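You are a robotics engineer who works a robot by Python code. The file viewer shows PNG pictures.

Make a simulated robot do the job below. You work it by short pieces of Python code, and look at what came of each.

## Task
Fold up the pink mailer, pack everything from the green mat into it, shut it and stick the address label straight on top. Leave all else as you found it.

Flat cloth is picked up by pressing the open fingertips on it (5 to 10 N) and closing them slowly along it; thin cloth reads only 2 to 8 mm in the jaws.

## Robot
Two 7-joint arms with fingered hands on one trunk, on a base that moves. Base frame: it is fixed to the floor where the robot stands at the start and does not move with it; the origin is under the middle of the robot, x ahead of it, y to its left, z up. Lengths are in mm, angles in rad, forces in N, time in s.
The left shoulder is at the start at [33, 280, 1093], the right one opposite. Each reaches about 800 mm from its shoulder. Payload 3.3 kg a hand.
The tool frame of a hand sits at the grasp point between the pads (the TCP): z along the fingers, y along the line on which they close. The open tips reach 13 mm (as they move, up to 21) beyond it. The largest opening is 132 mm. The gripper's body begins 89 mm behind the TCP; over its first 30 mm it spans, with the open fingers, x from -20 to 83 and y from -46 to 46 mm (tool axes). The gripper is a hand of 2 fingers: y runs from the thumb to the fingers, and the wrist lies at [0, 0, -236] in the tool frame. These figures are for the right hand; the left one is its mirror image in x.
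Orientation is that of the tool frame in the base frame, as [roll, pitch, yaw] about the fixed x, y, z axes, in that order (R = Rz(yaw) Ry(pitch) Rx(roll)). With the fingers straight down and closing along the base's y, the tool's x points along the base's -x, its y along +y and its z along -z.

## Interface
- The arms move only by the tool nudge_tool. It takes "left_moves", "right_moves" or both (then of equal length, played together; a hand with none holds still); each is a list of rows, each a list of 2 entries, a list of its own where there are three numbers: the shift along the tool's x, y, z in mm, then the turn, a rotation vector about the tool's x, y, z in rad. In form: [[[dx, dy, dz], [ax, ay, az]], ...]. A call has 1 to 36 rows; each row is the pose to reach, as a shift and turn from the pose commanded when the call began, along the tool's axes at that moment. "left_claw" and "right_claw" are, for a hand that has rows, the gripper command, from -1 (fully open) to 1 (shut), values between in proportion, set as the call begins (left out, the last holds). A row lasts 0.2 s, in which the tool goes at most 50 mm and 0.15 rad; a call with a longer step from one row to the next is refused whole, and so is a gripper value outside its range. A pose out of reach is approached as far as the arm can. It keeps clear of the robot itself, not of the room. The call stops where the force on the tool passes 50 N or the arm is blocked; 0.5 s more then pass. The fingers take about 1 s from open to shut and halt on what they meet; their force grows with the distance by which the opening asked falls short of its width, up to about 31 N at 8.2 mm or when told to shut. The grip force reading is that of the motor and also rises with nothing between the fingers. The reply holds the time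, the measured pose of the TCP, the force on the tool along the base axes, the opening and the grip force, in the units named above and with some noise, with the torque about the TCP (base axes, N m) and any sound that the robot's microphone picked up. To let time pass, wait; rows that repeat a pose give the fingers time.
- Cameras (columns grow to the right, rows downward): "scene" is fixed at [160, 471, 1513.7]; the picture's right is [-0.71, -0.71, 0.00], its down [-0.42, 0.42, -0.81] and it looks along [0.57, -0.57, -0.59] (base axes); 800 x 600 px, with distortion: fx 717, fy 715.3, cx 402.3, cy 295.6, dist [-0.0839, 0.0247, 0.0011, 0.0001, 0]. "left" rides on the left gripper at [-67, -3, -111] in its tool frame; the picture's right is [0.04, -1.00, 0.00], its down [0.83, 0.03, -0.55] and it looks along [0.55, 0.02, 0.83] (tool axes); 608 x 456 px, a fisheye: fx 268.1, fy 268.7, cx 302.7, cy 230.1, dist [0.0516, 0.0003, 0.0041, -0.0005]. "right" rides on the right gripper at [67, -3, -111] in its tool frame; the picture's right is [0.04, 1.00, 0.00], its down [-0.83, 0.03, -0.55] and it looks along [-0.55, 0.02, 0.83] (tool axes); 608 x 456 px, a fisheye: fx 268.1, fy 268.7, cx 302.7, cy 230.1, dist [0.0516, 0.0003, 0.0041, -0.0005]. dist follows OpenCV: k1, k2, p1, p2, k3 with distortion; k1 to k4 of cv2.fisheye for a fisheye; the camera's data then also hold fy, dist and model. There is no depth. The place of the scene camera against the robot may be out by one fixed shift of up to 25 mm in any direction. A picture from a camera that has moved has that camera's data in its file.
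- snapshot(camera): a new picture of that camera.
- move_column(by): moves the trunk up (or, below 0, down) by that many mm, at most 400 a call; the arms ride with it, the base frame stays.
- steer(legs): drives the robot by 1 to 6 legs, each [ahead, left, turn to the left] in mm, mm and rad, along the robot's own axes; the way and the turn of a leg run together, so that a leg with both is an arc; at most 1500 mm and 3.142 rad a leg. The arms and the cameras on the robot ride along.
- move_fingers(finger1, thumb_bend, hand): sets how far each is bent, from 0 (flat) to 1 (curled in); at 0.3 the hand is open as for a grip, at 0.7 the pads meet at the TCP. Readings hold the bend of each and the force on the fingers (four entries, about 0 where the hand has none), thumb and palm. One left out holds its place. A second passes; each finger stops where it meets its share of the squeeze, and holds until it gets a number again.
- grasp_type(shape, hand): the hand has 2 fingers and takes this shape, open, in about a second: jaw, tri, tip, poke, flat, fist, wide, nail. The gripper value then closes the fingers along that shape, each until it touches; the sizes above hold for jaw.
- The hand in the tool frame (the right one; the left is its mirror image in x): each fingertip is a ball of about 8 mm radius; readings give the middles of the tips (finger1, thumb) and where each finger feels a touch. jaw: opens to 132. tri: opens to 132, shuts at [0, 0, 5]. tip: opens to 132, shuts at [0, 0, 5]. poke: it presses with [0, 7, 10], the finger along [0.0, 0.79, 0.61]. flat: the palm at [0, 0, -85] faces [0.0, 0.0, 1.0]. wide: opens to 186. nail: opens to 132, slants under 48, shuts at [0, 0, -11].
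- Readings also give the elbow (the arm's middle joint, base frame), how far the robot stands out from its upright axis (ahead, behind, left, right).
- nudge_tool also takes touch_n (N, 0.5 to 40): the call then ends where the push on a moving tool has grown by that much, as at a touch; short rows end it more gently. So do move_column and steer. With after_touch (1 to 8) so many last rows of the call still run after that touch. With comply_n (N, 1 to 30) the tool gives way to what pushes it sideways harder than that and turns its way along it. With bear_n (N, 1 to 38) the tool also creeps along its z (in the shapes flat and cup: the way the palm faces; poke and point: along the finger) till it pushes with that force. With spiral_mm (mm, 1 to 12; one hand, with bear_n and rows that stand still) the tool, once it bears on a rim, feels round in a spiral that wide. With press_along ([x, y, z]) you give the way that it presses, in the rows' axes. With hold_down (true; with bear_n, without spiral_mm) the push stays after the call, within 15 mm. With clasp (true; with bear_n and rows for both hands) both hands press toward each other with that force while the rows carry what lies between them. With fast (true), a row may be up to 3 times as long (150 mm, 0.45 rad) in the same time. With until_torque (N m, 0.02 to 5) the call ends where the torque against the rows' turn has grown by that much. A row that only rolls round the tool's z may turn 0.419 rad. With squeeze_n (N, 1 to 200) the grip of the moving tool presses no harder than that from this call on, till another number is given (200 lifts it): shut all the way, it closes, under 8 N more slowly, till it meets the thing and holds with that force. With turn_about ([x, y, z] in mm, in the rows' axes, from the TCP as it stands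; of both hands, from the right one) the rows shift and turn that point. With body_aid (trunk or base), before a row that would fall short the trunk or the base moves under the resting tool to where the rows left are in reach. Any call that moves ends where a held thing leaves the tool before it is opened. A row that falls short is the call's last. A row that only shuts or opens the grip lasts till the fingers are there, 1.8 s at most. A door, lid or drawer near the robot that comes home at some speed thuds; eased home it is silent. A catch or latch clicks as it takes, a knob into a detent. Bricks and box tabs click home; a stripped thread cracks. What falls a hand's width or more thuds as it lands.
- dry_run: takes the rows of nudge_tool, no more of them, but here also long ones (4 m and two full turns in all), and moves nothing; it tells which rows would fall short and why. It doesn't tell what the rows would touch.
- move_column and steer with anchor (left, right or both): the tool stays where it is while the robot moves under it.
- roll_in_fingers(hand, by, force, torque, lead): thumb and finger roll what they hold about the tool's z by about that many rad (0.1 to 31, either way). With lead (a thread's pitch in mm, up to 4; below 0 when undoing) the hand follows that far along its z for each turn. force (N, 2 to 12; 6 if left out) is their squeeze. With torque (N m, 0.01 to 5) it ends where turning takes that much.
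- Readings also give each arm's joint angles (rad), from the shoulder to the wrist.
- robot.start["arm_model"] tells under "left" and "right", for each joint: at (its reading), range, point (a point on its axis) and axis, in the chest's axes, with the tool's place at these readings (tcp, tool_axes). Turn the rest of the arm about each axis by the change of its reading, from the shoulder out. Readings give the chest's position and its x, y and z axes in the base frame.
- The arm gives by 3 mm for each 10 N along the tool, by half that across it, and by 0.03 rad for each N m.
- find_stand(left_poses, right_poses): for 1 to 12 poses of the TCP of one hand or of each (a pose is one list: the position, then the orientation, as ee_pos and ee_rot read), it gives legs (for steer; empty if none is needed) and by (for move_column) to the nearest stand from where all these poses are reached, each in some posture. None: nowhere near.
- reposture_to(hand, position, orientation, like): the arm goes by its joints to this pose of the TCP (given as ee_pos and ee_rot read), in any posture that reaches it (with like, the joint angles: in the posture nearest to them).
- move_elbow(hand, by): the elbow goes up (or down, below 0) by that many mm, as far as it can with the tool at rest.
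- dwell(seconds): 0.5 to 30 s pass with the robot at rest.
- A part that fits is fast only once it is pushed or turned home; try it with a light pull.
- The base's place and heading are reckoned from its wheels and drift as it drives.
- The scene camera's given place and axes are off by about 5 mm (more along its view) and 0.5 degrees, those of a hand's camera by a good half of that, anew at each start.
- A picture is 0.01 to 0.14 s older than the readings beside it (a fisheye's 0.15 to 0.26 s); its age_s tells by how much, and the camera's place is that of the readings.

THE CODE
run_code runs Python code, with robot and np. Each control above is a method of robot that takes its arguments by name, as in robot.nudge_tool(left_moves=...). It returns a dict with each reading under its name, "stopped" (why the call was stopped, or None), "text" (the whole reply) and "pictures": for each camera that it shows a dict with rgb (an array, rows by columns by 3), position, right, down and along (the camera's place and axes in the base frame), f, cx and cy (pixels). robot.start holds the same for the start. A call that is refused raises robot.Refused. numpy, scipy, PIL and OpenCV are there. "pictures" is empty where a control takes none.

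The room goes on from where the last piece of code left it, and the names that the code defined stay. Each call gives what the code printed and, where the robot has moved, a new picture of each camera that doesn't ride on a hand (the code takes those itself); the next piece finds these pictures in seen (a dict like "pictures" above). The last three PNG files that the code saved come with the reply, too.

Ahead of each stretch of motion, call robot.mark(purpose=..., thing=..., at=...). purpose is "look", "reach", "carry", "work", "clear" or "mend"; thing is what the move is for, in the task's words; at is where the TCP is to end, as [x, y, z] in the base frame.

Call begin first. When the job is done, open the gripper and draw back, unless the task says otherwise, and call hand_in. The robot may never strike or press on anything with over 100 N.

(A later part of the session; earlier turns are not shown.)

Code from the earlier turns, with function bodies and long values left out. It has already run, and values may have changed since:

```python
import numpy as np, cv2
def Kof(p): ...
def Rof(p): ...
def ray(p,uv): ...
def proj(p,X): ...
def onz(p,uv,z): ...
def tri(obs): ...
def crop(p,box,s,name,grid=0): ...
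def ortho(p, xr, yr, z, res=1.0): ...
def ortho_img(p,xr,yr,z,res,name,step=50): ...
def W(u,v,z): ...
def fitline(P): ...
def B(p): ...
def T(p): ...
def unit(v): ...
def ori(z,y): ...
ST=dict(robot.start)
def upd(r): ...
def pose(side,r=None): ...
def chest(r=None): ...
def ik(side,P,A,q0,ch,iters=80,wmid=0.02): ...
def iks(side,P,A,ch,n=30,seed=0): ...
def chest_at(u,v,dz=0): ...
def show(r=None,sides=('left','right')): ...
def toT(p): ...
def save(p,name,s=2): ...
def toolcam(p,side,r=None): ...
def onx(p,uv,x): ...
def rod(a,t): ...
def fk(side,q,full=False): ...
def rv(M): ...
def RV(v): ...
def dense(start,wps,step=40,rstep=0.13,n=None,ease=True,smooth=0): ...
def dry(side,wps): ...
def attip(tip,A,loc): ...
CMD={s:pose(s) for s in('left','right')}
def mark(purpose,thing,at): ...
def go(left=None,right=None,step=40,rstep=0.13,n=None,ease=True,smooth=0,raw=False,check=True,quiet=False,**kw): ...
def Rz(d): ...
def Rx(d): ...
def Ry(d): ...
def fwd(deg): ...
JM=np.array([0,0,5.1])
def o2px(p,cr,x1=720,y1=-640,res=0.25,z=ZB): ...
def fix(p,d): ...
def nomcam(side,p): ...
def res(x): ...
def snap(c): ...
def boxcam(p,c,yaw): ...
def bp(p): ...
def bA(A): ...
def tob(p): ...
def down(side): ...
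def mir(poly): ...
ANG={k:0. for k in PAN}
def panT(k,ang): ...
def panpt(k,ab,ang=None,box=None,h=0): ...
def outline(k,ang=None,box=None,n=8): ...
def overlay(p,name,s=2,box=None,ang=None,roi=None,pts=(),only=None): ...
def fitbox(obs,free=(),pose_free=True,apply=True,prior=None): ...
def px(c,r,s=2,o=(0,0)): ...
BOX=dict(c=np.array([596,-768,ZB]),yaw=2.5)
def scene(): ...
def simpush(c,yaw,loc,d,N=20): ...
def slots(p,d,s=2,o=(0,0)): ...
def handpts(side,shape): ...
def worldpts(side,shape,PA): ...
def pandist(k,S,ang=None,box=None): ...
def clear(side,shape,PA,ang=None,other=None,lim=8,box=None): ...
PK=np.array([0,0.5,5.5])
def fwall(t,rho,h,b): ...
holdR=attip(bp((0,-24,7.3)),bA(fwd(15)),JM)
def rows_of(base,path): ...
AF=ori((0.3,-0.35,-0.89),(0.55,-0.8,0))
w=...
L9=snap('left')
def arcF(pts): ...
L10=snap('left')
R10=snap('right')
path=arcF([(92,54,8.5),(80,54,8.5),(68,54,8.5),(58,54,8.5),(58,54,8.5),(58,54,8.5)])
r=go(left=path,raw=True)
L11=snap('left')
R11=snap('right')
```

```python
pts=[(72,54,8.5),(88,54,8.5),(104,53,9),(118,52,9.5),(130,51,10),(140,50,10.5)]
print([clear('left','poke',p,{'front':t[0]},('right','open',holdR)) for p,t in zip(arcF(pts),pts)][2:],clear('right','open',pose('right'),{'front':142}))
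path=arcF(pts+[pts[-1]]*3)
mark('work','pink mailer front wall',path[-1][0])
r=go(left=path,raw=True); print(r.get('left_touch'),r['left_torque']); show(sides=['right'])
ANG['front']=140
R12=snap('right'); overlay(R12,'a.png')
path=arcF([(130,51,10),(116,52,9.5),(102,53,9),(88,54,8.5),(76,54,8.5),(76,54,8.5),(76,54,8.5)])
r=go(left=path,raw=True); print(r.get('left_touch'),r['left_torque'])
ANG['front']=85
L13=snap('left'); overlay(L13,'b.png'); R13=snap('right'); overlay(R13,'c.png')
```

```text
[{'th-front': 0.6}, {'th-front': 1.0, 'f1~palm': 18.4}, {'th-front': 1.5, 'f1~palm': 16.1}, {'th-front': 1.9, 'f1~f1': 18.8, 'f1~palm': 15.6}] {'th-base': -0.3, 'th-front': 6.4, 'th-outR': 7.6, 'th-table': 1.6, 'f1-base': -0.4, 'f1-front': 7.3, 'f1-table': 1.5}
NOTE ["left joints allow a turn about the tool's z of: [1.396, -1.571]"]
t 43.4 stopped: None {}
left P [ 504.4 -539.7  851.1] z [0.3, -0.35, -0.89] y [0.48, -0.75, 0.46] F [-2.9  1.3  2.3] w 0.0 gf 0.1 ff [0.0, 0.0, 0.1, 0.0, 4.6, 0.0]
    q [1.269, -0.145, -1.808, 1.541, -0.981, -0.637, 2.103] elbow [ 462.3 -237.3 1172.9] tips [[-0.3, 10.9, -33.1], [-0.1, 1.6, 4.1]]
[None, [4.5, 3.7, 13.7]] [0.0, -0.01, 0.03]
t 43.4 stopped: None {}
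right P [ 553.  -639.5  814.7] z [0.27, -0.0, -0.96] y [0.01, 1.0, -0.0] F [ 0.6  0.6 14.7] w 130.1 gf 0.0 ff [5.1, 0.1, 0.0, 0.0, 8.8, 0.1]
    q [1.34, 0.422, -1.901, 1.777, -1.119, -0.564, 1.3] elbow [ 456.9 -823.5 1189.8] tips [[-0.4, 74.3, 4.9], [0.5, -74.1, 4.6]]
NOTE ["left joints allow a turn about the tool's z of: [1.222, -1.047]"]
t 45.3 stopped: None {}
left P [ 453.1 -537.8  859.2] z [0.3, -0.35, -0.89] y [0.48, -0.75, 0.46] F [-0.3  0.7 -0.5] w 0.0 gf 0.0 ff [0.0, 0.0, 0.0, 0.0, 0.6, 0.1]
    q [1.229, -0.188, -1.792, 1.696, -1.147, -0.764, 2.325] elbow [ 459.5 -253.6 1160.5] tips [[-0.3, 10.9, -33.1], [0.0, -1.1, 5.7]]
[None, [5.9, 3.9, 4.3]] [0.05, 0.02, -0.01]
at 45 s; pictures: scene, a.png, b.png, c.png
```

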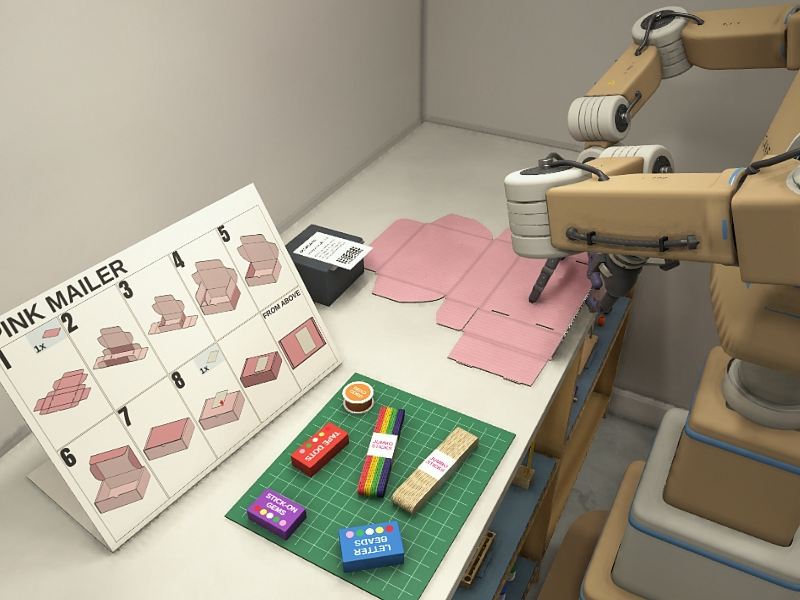

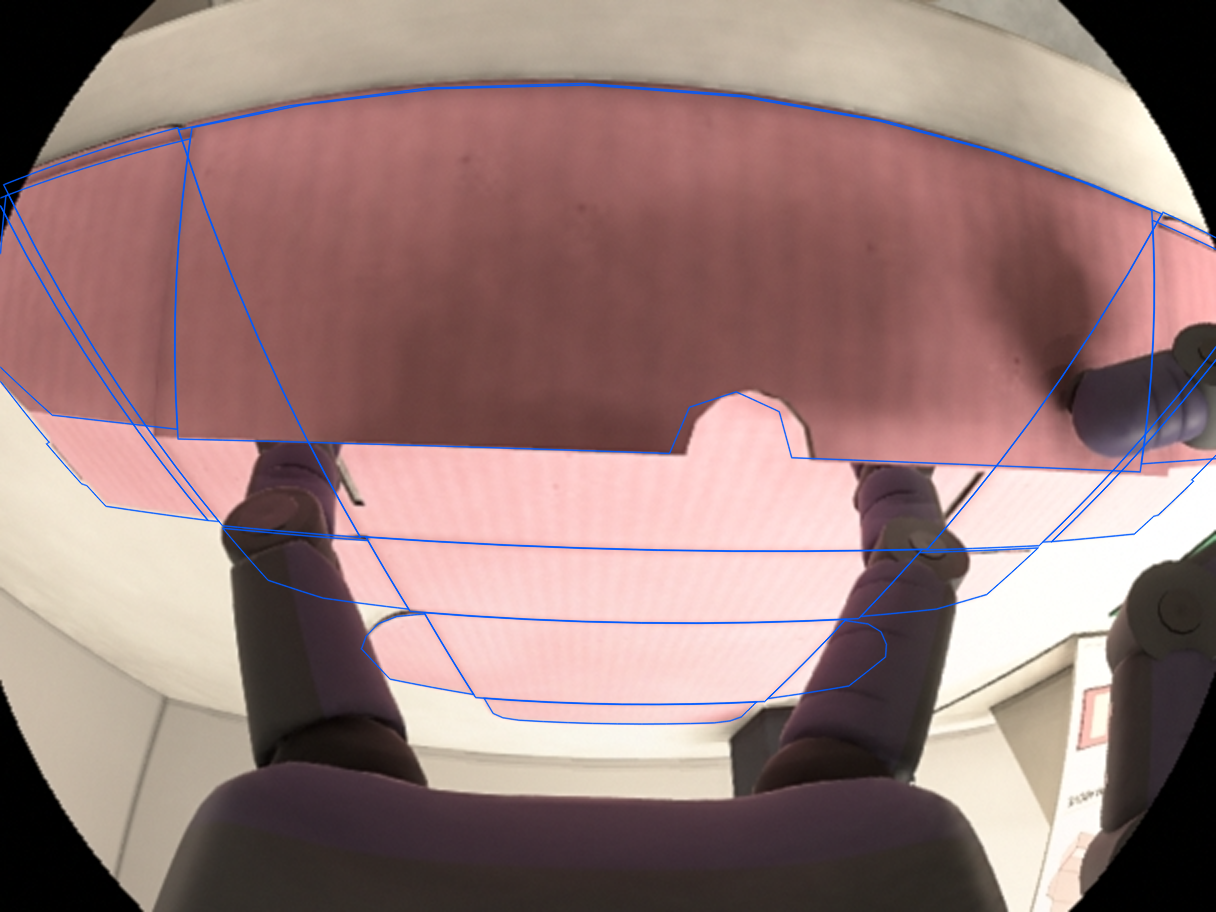

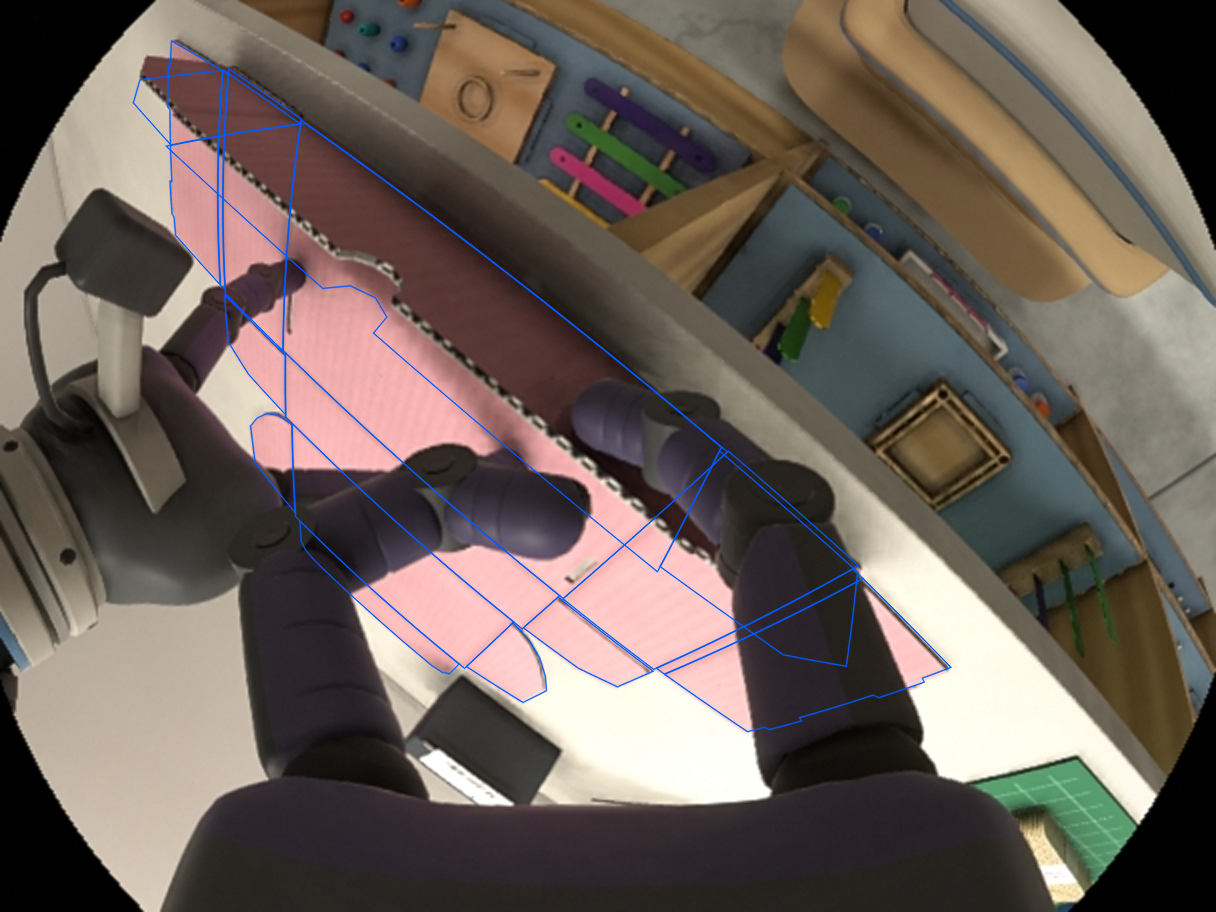

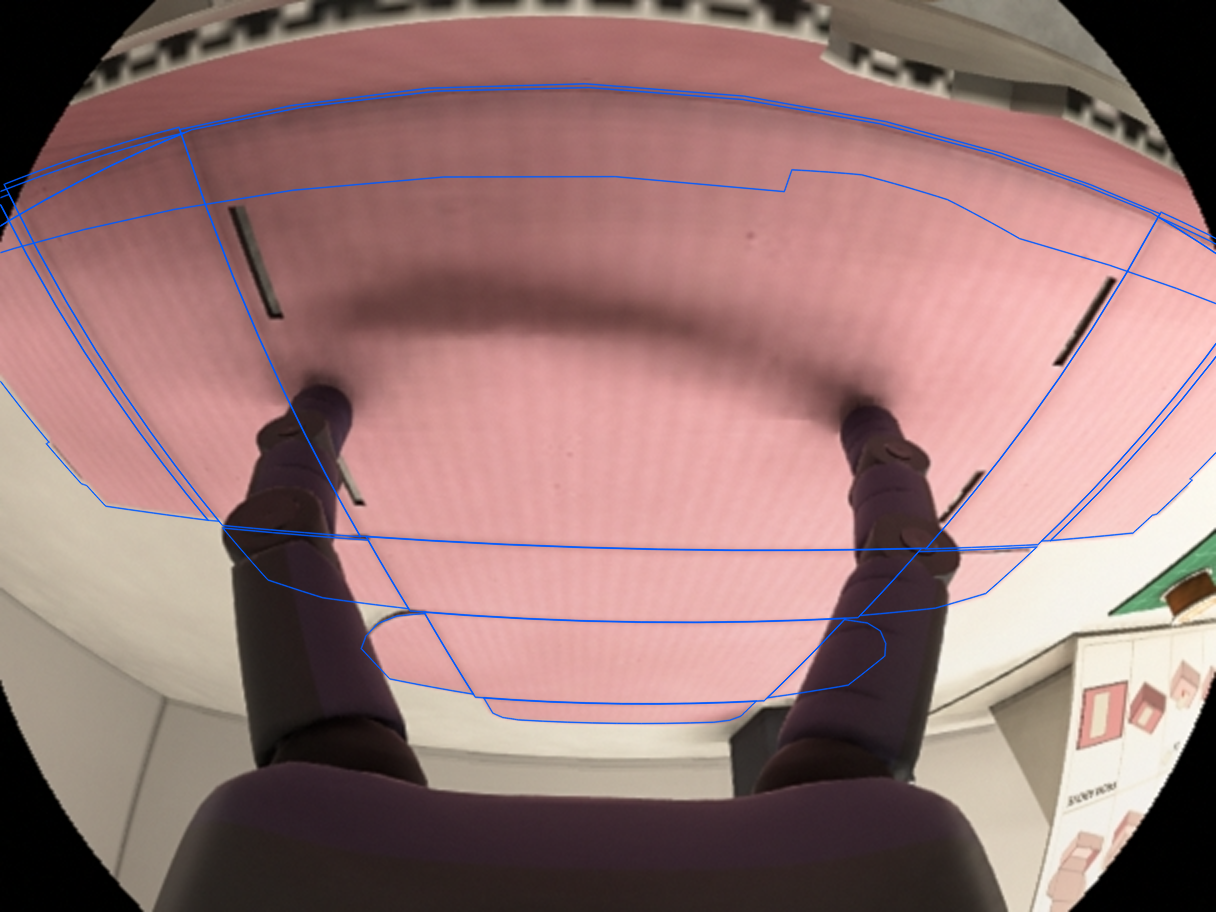

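```python
def hook(az,tilt,roll=0):
    "hand whose +y (thumb's pointing way) heads along azimuth az (deg from +u), leaning tilt deg that way"
    h=np.array([np.cos(np.radians(az)),np.sin(np.radians(az)),0]); t=np.radians(tilt)
    A=ori(h*np.sin(t)+np.array([0,0,-np.cos(t)]),h*np.cos(t)+np.array([0,0,np.sin(t)]))
    return RV(h*np.radians(roll))@A
NL_=np.array([0,3.5,15.3])
ANG['front']=68
for az,tl in[(-90,15),(-75,15),(-70,22)]:
    A=bA(hook(az,tl)); w=[attip(fwall(55,58,12,80),AF,PK),attip(bp((-110,120,100)),AF,PK),attip(bp((100,192,30)),A,NL_),attip(bp((102,188,-2)),A,NL_),attip(bp((104,160,40)),A,NL_)]
    print(az,tl,dry('left',w)); o_=iks('left',*w[3],chest(),n=12); print('    ',len(o_),*([round(o_[0][0],2),np.round(o_[0][1],2).tolist(),o_[0][2][3]] if o_ else []))
for tl in(25,32,38):
    p=attip(bp((-22,-24,7.5)),bA(fwd(tl)),JM); print(tl,dry('right',[p]),clear('right','open',p,{'front':68,'back':130}))
```

```text
-90 15 left hand would fall short: row 5 (row 5: the arm would meet the robot's body; short by 15.0 mm and 0.0 rad; another posture of the arm reaches the last pose; with body_aid the robot looks for a place from which the rows are in reach)
left fingertips at the last pose, as now bent (base frame): [[759.0, -239.0, 891.0], [758.0, -237.0, 851.0]]
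     4 0.12 [0.81, -0.29, -0.05, 0.64, -0.51, -1.38, -0.82] [ 415.5 -252.9 1092.1]
-75 15 every row is in reach
left fingertips at the last pose, as now bent (base frame): [[758.0, -239.0, 891.0], [757.0, -238.0, 851.0]]
     3 0.12 [0.71, -0.28, -0.11, 0.83, -0.52, -1.4, -0.52] [ 395.6 -252.7 1069.4]
-70 22 every row is in reach
left fingertips at the last pose, as now bent (base frame): [[754.0, -235.0, 890.0], [755.0, -237.0, 850.0]]
     2 0.12 [0.59, -0.28, -0.01, 1.0, -0.56, -1.37, -0.51] [ 370.9 -250.2 1046.1]
25 every row is in reach
right fingertips at the last pose, as now bent (base frame): [[671.0, -385.0, 804.0], [716.0, -526.0, 804.0]] {'th-base': 0.3, 'th-outR': 7.9, 'th-table': 2.2, 'f1-base': 0.1, 'f1-table': 2.0, 'palm-lid': -12.0, 'palm-tuck': -9.1, 'wrist-lid': 0.9, 'wrist-tuck': -32.7}
32 every row is in reach
right fingertips at the last pose, as now bent (base frame): [[672.0, -385.0, 804.0], [716.0, -526.0, 804.0]] {'th-base': 0.3, 'th-outR': 7.9, 'th-table': 2.2, 'f1-base': 0.1, 'f1-table': 2.0, 'palm-lid': 5.0, 'palm-tuck': 4.4, 'wrist-tuck': -6.9}
38 every row is in reach
right fingertips at the last pose, as now bent (base frame): [[672.0, -385.0, 804.0], [716.0, -526.0, 805.0]] {'th-base': 0.3, 'th-outR': 7.9, 'th-table': 2.2, 'f1-base': 0.1, 'f1-table': 2.0}
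at 45 s; pictures: scene
```

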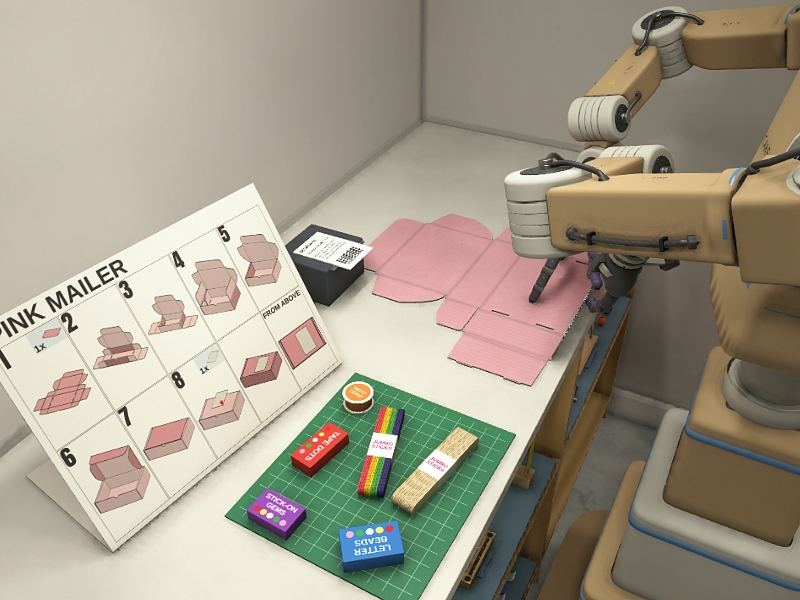

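```python
AE=bA(hook(-75,15))
holdR=attip(bp((-22,-24,7.8)),bA(fwd(35)),JM)
wl=[attip(fwall(55,58,12,78),AF,PK),attip(bp((-112,100,85)),AF,PK),attip(bp((-20,170,95)),AE,PK),attip(bp((96,190,25)),AE,NL_),attip(bp((99,187,6)),AE,NL_)]
pl=dense(CMD['left'],wl,step=30,n=16)
Pr,Ar=pose('right')
pr=[CMD['right']]*3+dense(CMD['right'],[(Pr+[0,0,6],Ar)],n=2,ease=False)+dense((Pr+[0,0,6],Ar),[(holdR[0]+[0,0,7],holdR[1])],n=8)+dense((holdR[0]+[0,0,7],holdR[1]),[(holdR[0]+[0,0,2.5],holdR[1])],n=3)
print([clear('left','poke',a,{'front':66},('right','open',b)) for a,b in zip(pl,pr)])
mark('reach','pink mailer rear ear',wl[-1][0])
r=go(left=pl,right=pr,raw=True)
r=go(right=[(holdR[0]+[0,0,-1],holdR[1])]*5,raw=True,bear_n=18,hold_down=True,press_along=down('right'))
ANG['front']=66
L14=snap('left'); overlay(L14,'a.png'); R14=snap('right'); overlay(R14,'b.png'); S14=scene(); overlay(S14,'c.png',4,roi=(330,170,680,400))
```

```text
[{'th-front': 1.8}, {}, {}, {}, {}, {}, {}, {}, {}, {}, {}, {}, {}, {}, {}, {}]
NOTE ["left joints allow a turn about the tool's z of: [4.712, -3.142]", "right joints allow a turn about the tool's z of: [5.236, -4.887]"]
t 49.6 stopped: None {}
left P [ 645.8 -419.7  825.4] z [0.07, -0.25, -0.97] y [0.25, -0.93, 0.26] F [ 0.5 -0.1  0.4] w 0.0 gf 0.0 ff [0.0, 0.1, 0.1, 0.0, 0.0, 0.0]
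    q [1.365, -0.082, -1.902, 0.791, -0.946, 0.15, 1.218] elbow [ 474.2 -219.1 1194.2] tips [[-0.3, 10.9, -33.1], [-0.3, 1.3, 5.0]]
right P [ 524.8 -640.   816.3] z [0.57, 0.0, -0.82] y [-0.0, 1.0, 0.0] F [ 0.1 -0.7  0.5] w 131.7 gf 0.0 ff [0.1, 0.0, 0.0, 0.0, 0.1, 0.0]
    q [1.208, 0.408, -2.03, 2.035, -1.161, -1.187, 1.573] elbow [ 445.9 -822.4 1155.8] tips [[0.2, 74.5, 5.0], [0.5, -74.1, 4.6]]
NOTE ["right joints allow a turn about the tool's z of: [5.236, -4.887]"]
t 50.8 stopped: None {}
right P [ 525.1 -640.6  815.6] z [0.58, -0.0, -0.82] y [0.0, 1.0, 0.0] F [-5.2  2.2 20.6] w 131.9 gf 0.0 ff [8.6, 0.0, 0.1, 0.1, 16.1, 0.0]
    q [1.201, 0.412, -2.03, 2.021, -1.131, -1.192, 1.545] elbow [ 443.5 -822.8 1150.1] tips [[0.5, 75.3, 5.1], [-0.2, -75.2, 4.8]]
at 51 s; pictures: scene, a.png, b.png, c.png
```

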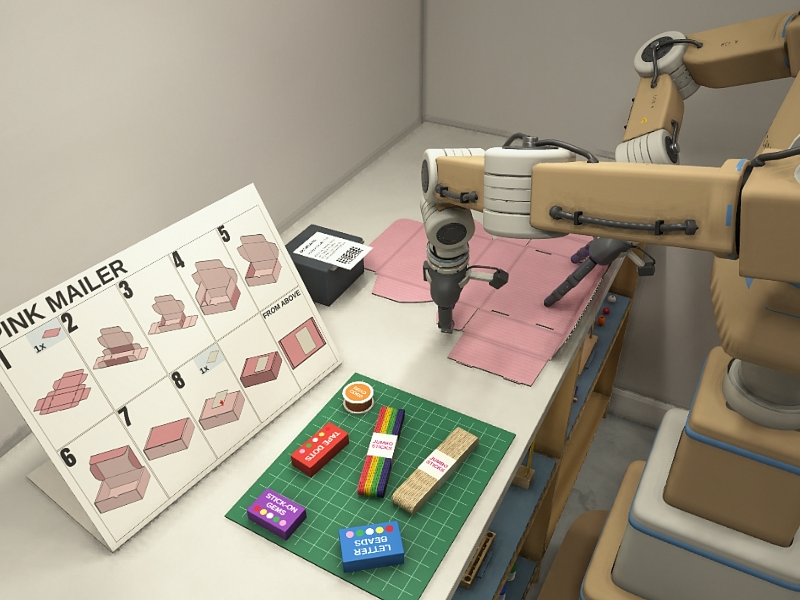

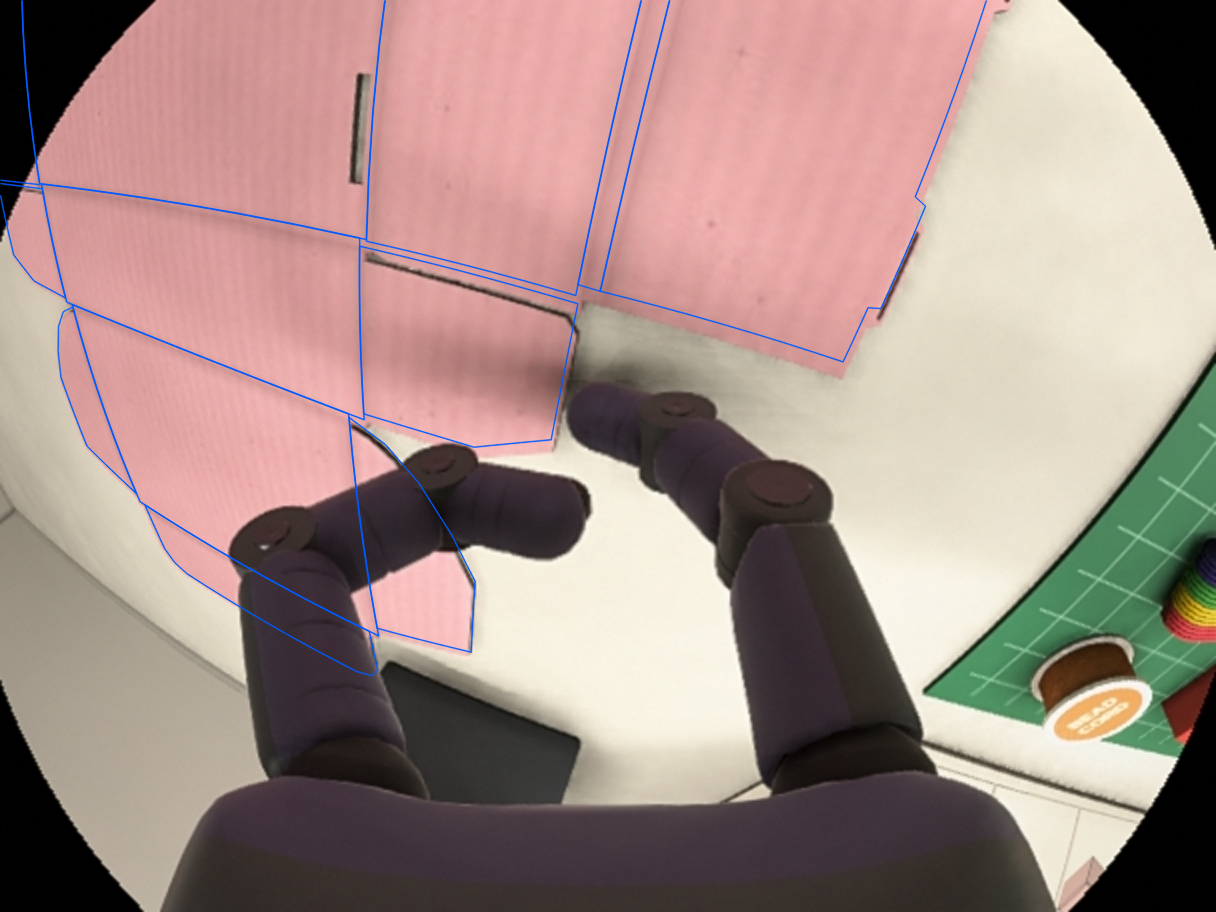

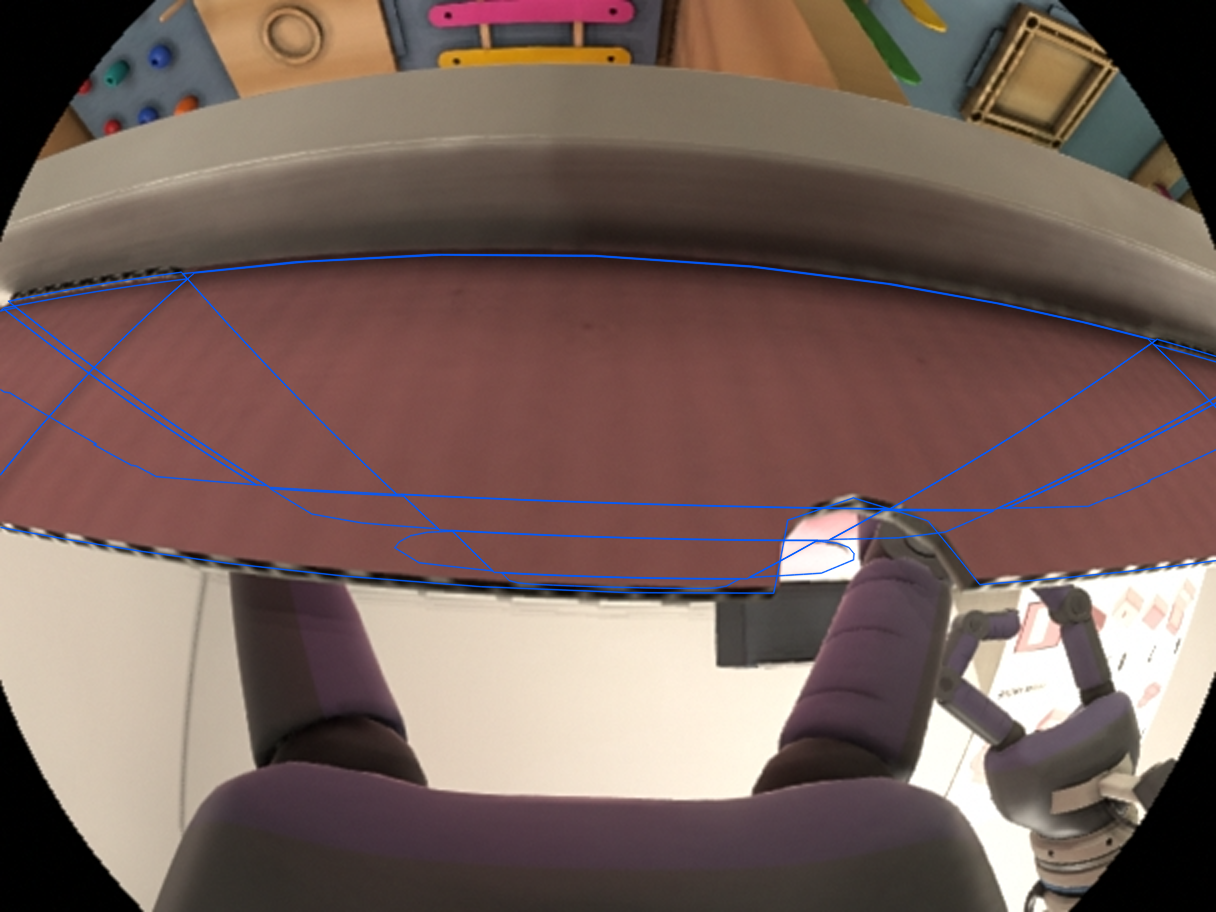

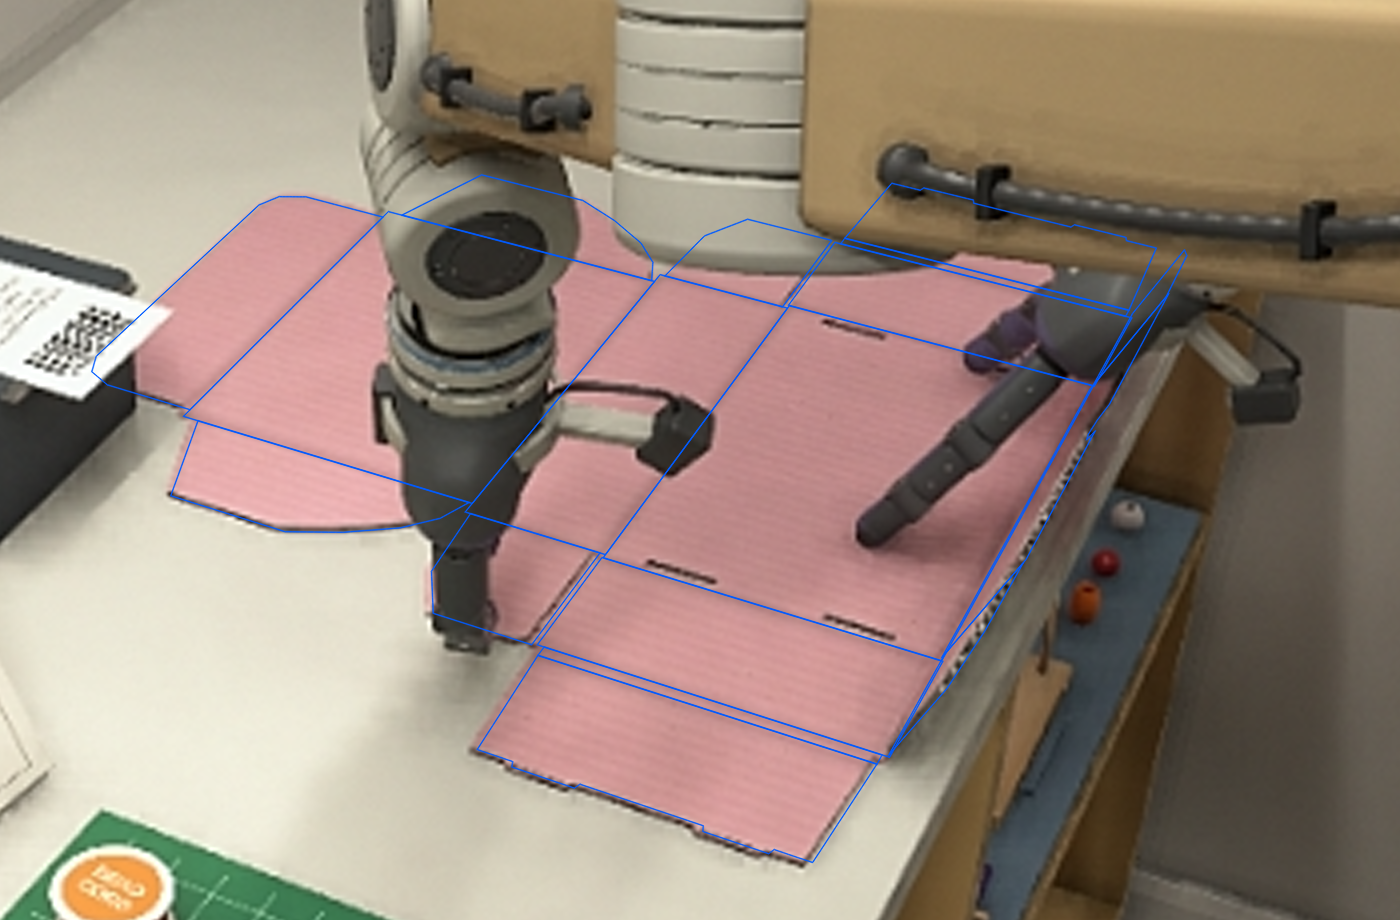

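```python
fitbox(slots(L14,dict(LBn=(363,74),LBf=(356,183)))+[(L14,'inL',(68,246),px(842,377)),(L14,'beL',(120,178),px(553,450)),(L14,'dustL',(256,157),px(471,653))]+[(S14,'base',(54,-106),px(822,321,4,(330,170))),(S14,'base',(24,-106),px(885,336,4,(330,170))),(S14,'inL',(-68,246),px(805,863,4,(330,170)))])
def loc(side,l):
    P,A=pose(side); return tob(P+A@np.array(l,float))
def tips(side,r=None):
    r=r or ST; print('  tips',[loc(side,t) for t in r[side+'_fingertips']],'touch',[None if t is None else loc(side,t) for t in r.get(side+'_touch',[])],r.get(side+'_touch'))
print(loc('left',NL_))
mark('work','pink mailer rear ear',attip(bp((101,175,-2)),AE,NL_)[0])
r=go(left=[attip(bp((100,186,-5)),AE,NL_)],step=3,ease=False,touch_n=2); print(loc('left',NL_)); tips('left')
P,A=CMD['left']; P=P-[0,0,0.5]; d=Rz(BOX['yaw'])@np.array([0,-1.,0]); n0=loc('left',NL_)[1]-175.5
r=go(left=[(P,A)]+[(P+d*n0*f,A) for f in(.25,.5,.7,.85,1,1,1)],raw=True,bear_n=3,press_along=down('left')); print(loc('left',NL_)); tips('left')
L15=snap('left'); overlay(L15,'a.png',6,roi=(220,130,400,290))
```

```text
fit [ 553.  -613.5  802.8] -0.22 {} res [ 0.5 -0.3  0.3 -0.8 -0.5 -0.3 -0.5 -0.3 -0.   1.1 -0.6  0.1 -1.2  0.4 -1.2 -0.2]
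[ 93.  188.1   9.4]
NOTE ["left joints allow a turn about the tool's z of: [4.712, -2.443]"]
t 52.1 stopped: None {}
left P [ 650.9 -420.9  814.1] z [0.07, -0.25, -0.97] y [0.25, -0.93, 0.26] F [-0.4  1.1  1.3] w 0.0 gf 0.1 ff [0.0, 0.0, 0.1, 0.0, 0.0, 0.0]
    q [1.335, -0.141, -1.948, 0.653, -0.922, 0.215, 1.175] elbow [ 469.6 -237.7 1185.8] tips [[-0.3, 10.9, -33.1], [-0.3, 1.3, 5.0]]
[ 99.2 185.8  -2.6]
  tips [array([ 97.4, 191. ,  46.1]), array([ 97.6, 190.4,   6.8])] touch [None, array([104.2, 189.8,   8.2])] [None, [5.9, 3.9, 4.3]]
NOTE ["left joints allow a turn about the tool's z of: [4.712, -0.698]"]
t 54.2 stopped: None {}
left P [ 651.5 -428.4  815.4] z [0.07, -0.25, -0.97] y [0.25, -0.93, 0.26] F [1.2 1.3 1.8] w 0.0 gf 0.0 ff [0.0, 0.0, 0.0, 0.0, 4.3, 0.0]
    q [1.326, -0.202, -1.977, 0.56, -0.92, 0.26, 1.169] elbow [ 465.1 -252.9 1186.4] tips [[-0.3, 10.9, -33.1], [-0.2, -0.6, 5.1]]
[ 99.8 178.3  -1.3]
  tips [array([ 98. , 183.5,  47.4]), array([ 97.9, 184.6,   7.5])] touch [None, array([ 96.9, 179.7,  -1.6])] [None, [-2.5, 1.4, 15.1]]
at 54 s; pictures: scene, a.png
```

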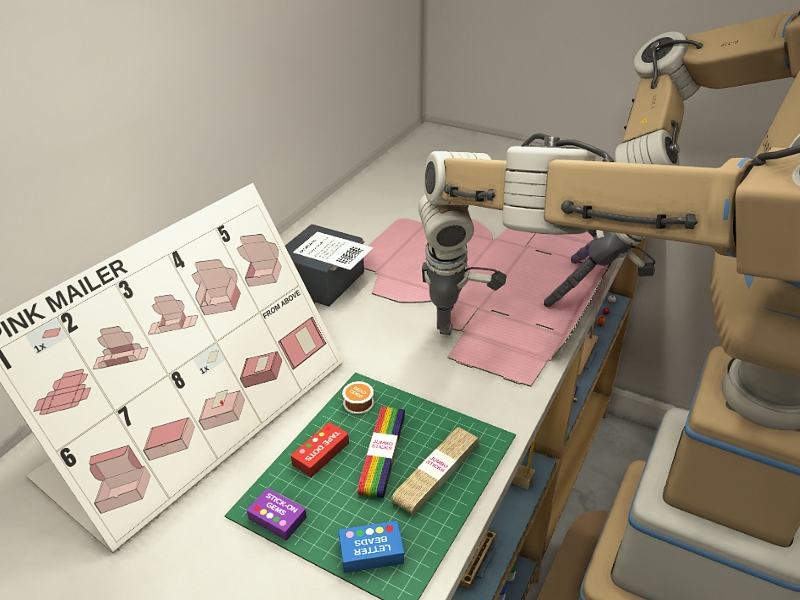

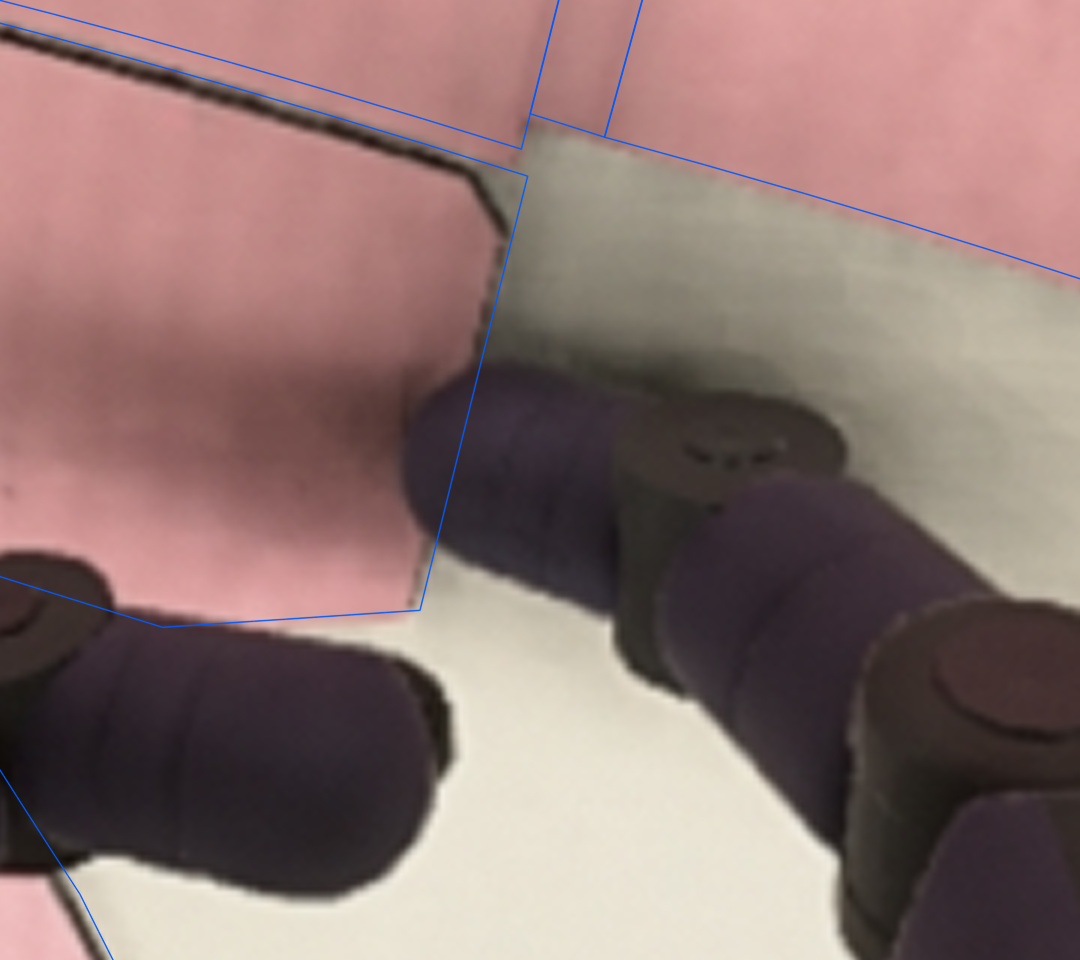

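```python
P,A=CMD['left']
r=go(left=[(P+d*x,A) for x in(1.5,3,4.5,4.5,4.5,4.5)],raw=True,bear_n=3,press_along=down('left')); print(loc('left',NL_)); tips('left'); show(sides=['right'])
L16=snap('left'); overlay(L16,'a.png',6,roi=(220,130,400,290))
```

```text
NOTE ["left joints allow a turn about the tool's z of: [4.712, -0.524]"]
t 55.9 stopped: None {}
left P [ 652.4 -431.1  815.2] z [0.07, -0.24, -0.97] y [0.26, -0.93, 0.25] F [0.3 7.7 2.3] w 0.0 gf 0.1 ff [0.0, 0.0, 0.0, 0.0, 9.6, 0.1]
    q [1.328, -0.218, -1.986, 0.539, -0.927, 0.269, 1.171] elbow [ 460.8 -257.3 1185.9] tips [[-0.3, 10.9, -33.1], [-0.2, -2.2, 6.6]]
[100.7 175.7  -1.5]
  tips [array([ 98.9, 180.6,  47.2]), array([ 98.4, 183.1,   5.5])] touch [None, array([ 95.7, 177.7,  -2.1])] [None, [-4.3, 0.2, 15.0]]
t 55.9 stopped: None {}
right P [ 525.1 -640.2  815.6] z [0.58, 0.0, -0.82] y [0.0, 1.0, 0.0] F [-2.1 -1.  17.4] w 131.9 gf 0.0 ff [8.7, 0.0, 0.0, 0.0, 9.3, 0.0]
    q [1.201, 0.417, -2.035, 2.025, -1.114, -1.196, 1.532] elbow [ 445.6 -822.9 1152.2] tips [[0.9, 73.7, 5.5], [0.2, -75.2, 4.1]]
at 56 s; pictures: scene, a.png
```

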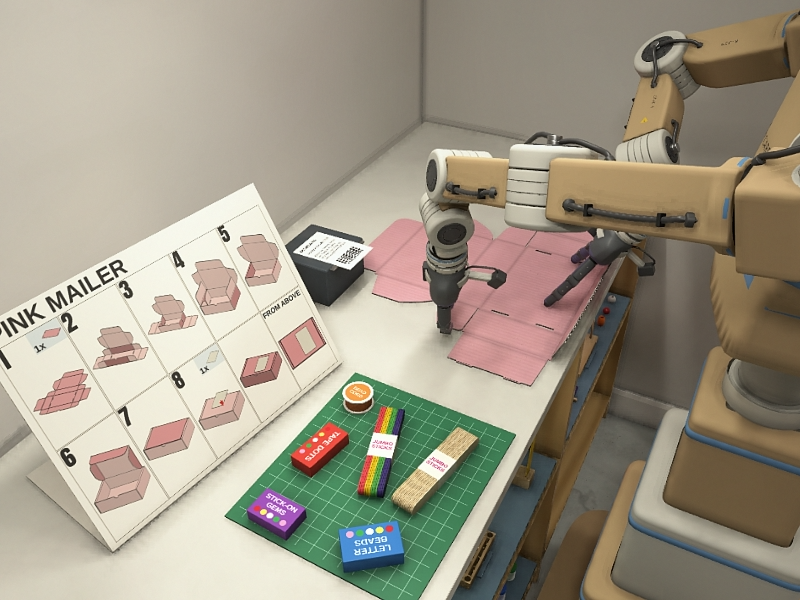

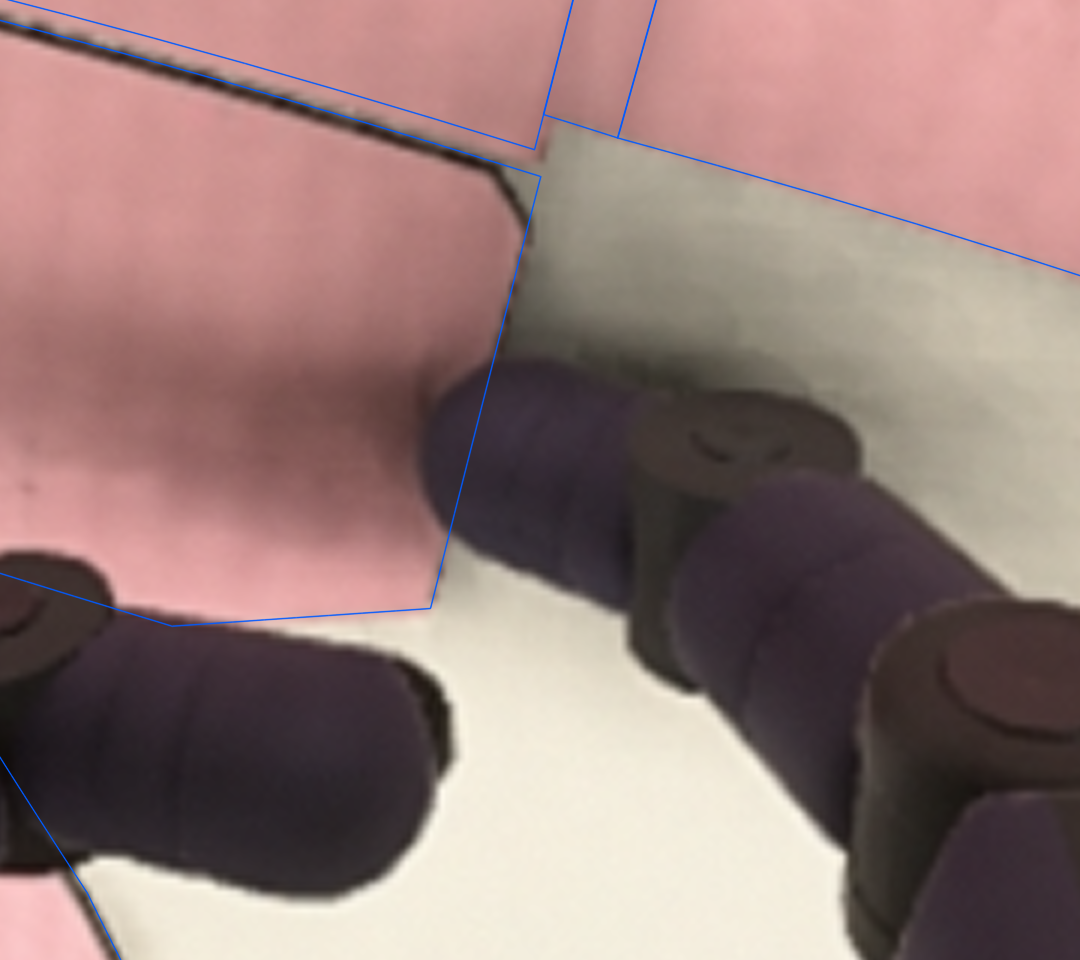

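```python
P,A=CMD['left']; Rr=68.5
def arcE(ph,back): ph=np.radians(ph); return (P+d*(Rr*(1-np.cos(ph))-back)+[0,0,Rr*np.sin(ph)],A)
mark('work','pink mailer rear ear',arcE(35,2)[0])
r=go(left=[arcE(1.5,1),arcE(5,2),arcE(10,2),arcE(17,2),arcE(24,2),arcE(30,2),arcE(35,2),arcE(35,2),arcE(35,2)],raw=True); print(loc('left',NL_)); tips('left')
ANG['beL']=33
L17=snap('left'); overlay(L17,'a.png',4,roi=(150,60,450,330))
```

```text
NOTE ["left joints allow a turn about the tool's z of: [4.712, -2.967]"]
t 58.2 stopped: None {}
left P [ 650.7 -442.2  855.7] z [0.07, -0.25, -0.97] y [0.25, -0.93, 0.26] F [-0.3  4.9  2.6] w 0.0 gf 0.1 ff [0.0, 0.0, 0.0, 0.0, 5.3, 0.1]
    q [1.415, -0.178, -1.888, 0.679, -1.014, 0.209, 1.215] elbow [ 471.7 -247.8 1209.7] tips [[-0.3, 10.9, -33.1], [-0.1, 1.3, 3.7]]
[ 99.1 164.6  39. ]
  tips [array([ 97.3, 169.6,  87.7]), array([ 97.6, 169.5,  49.7])] touch [None, array([ 94.4, 162.9,  40.5])] [None, [-4.9, 4.2, 14.0]]
at 58 s; pictures: scene, a.png
```

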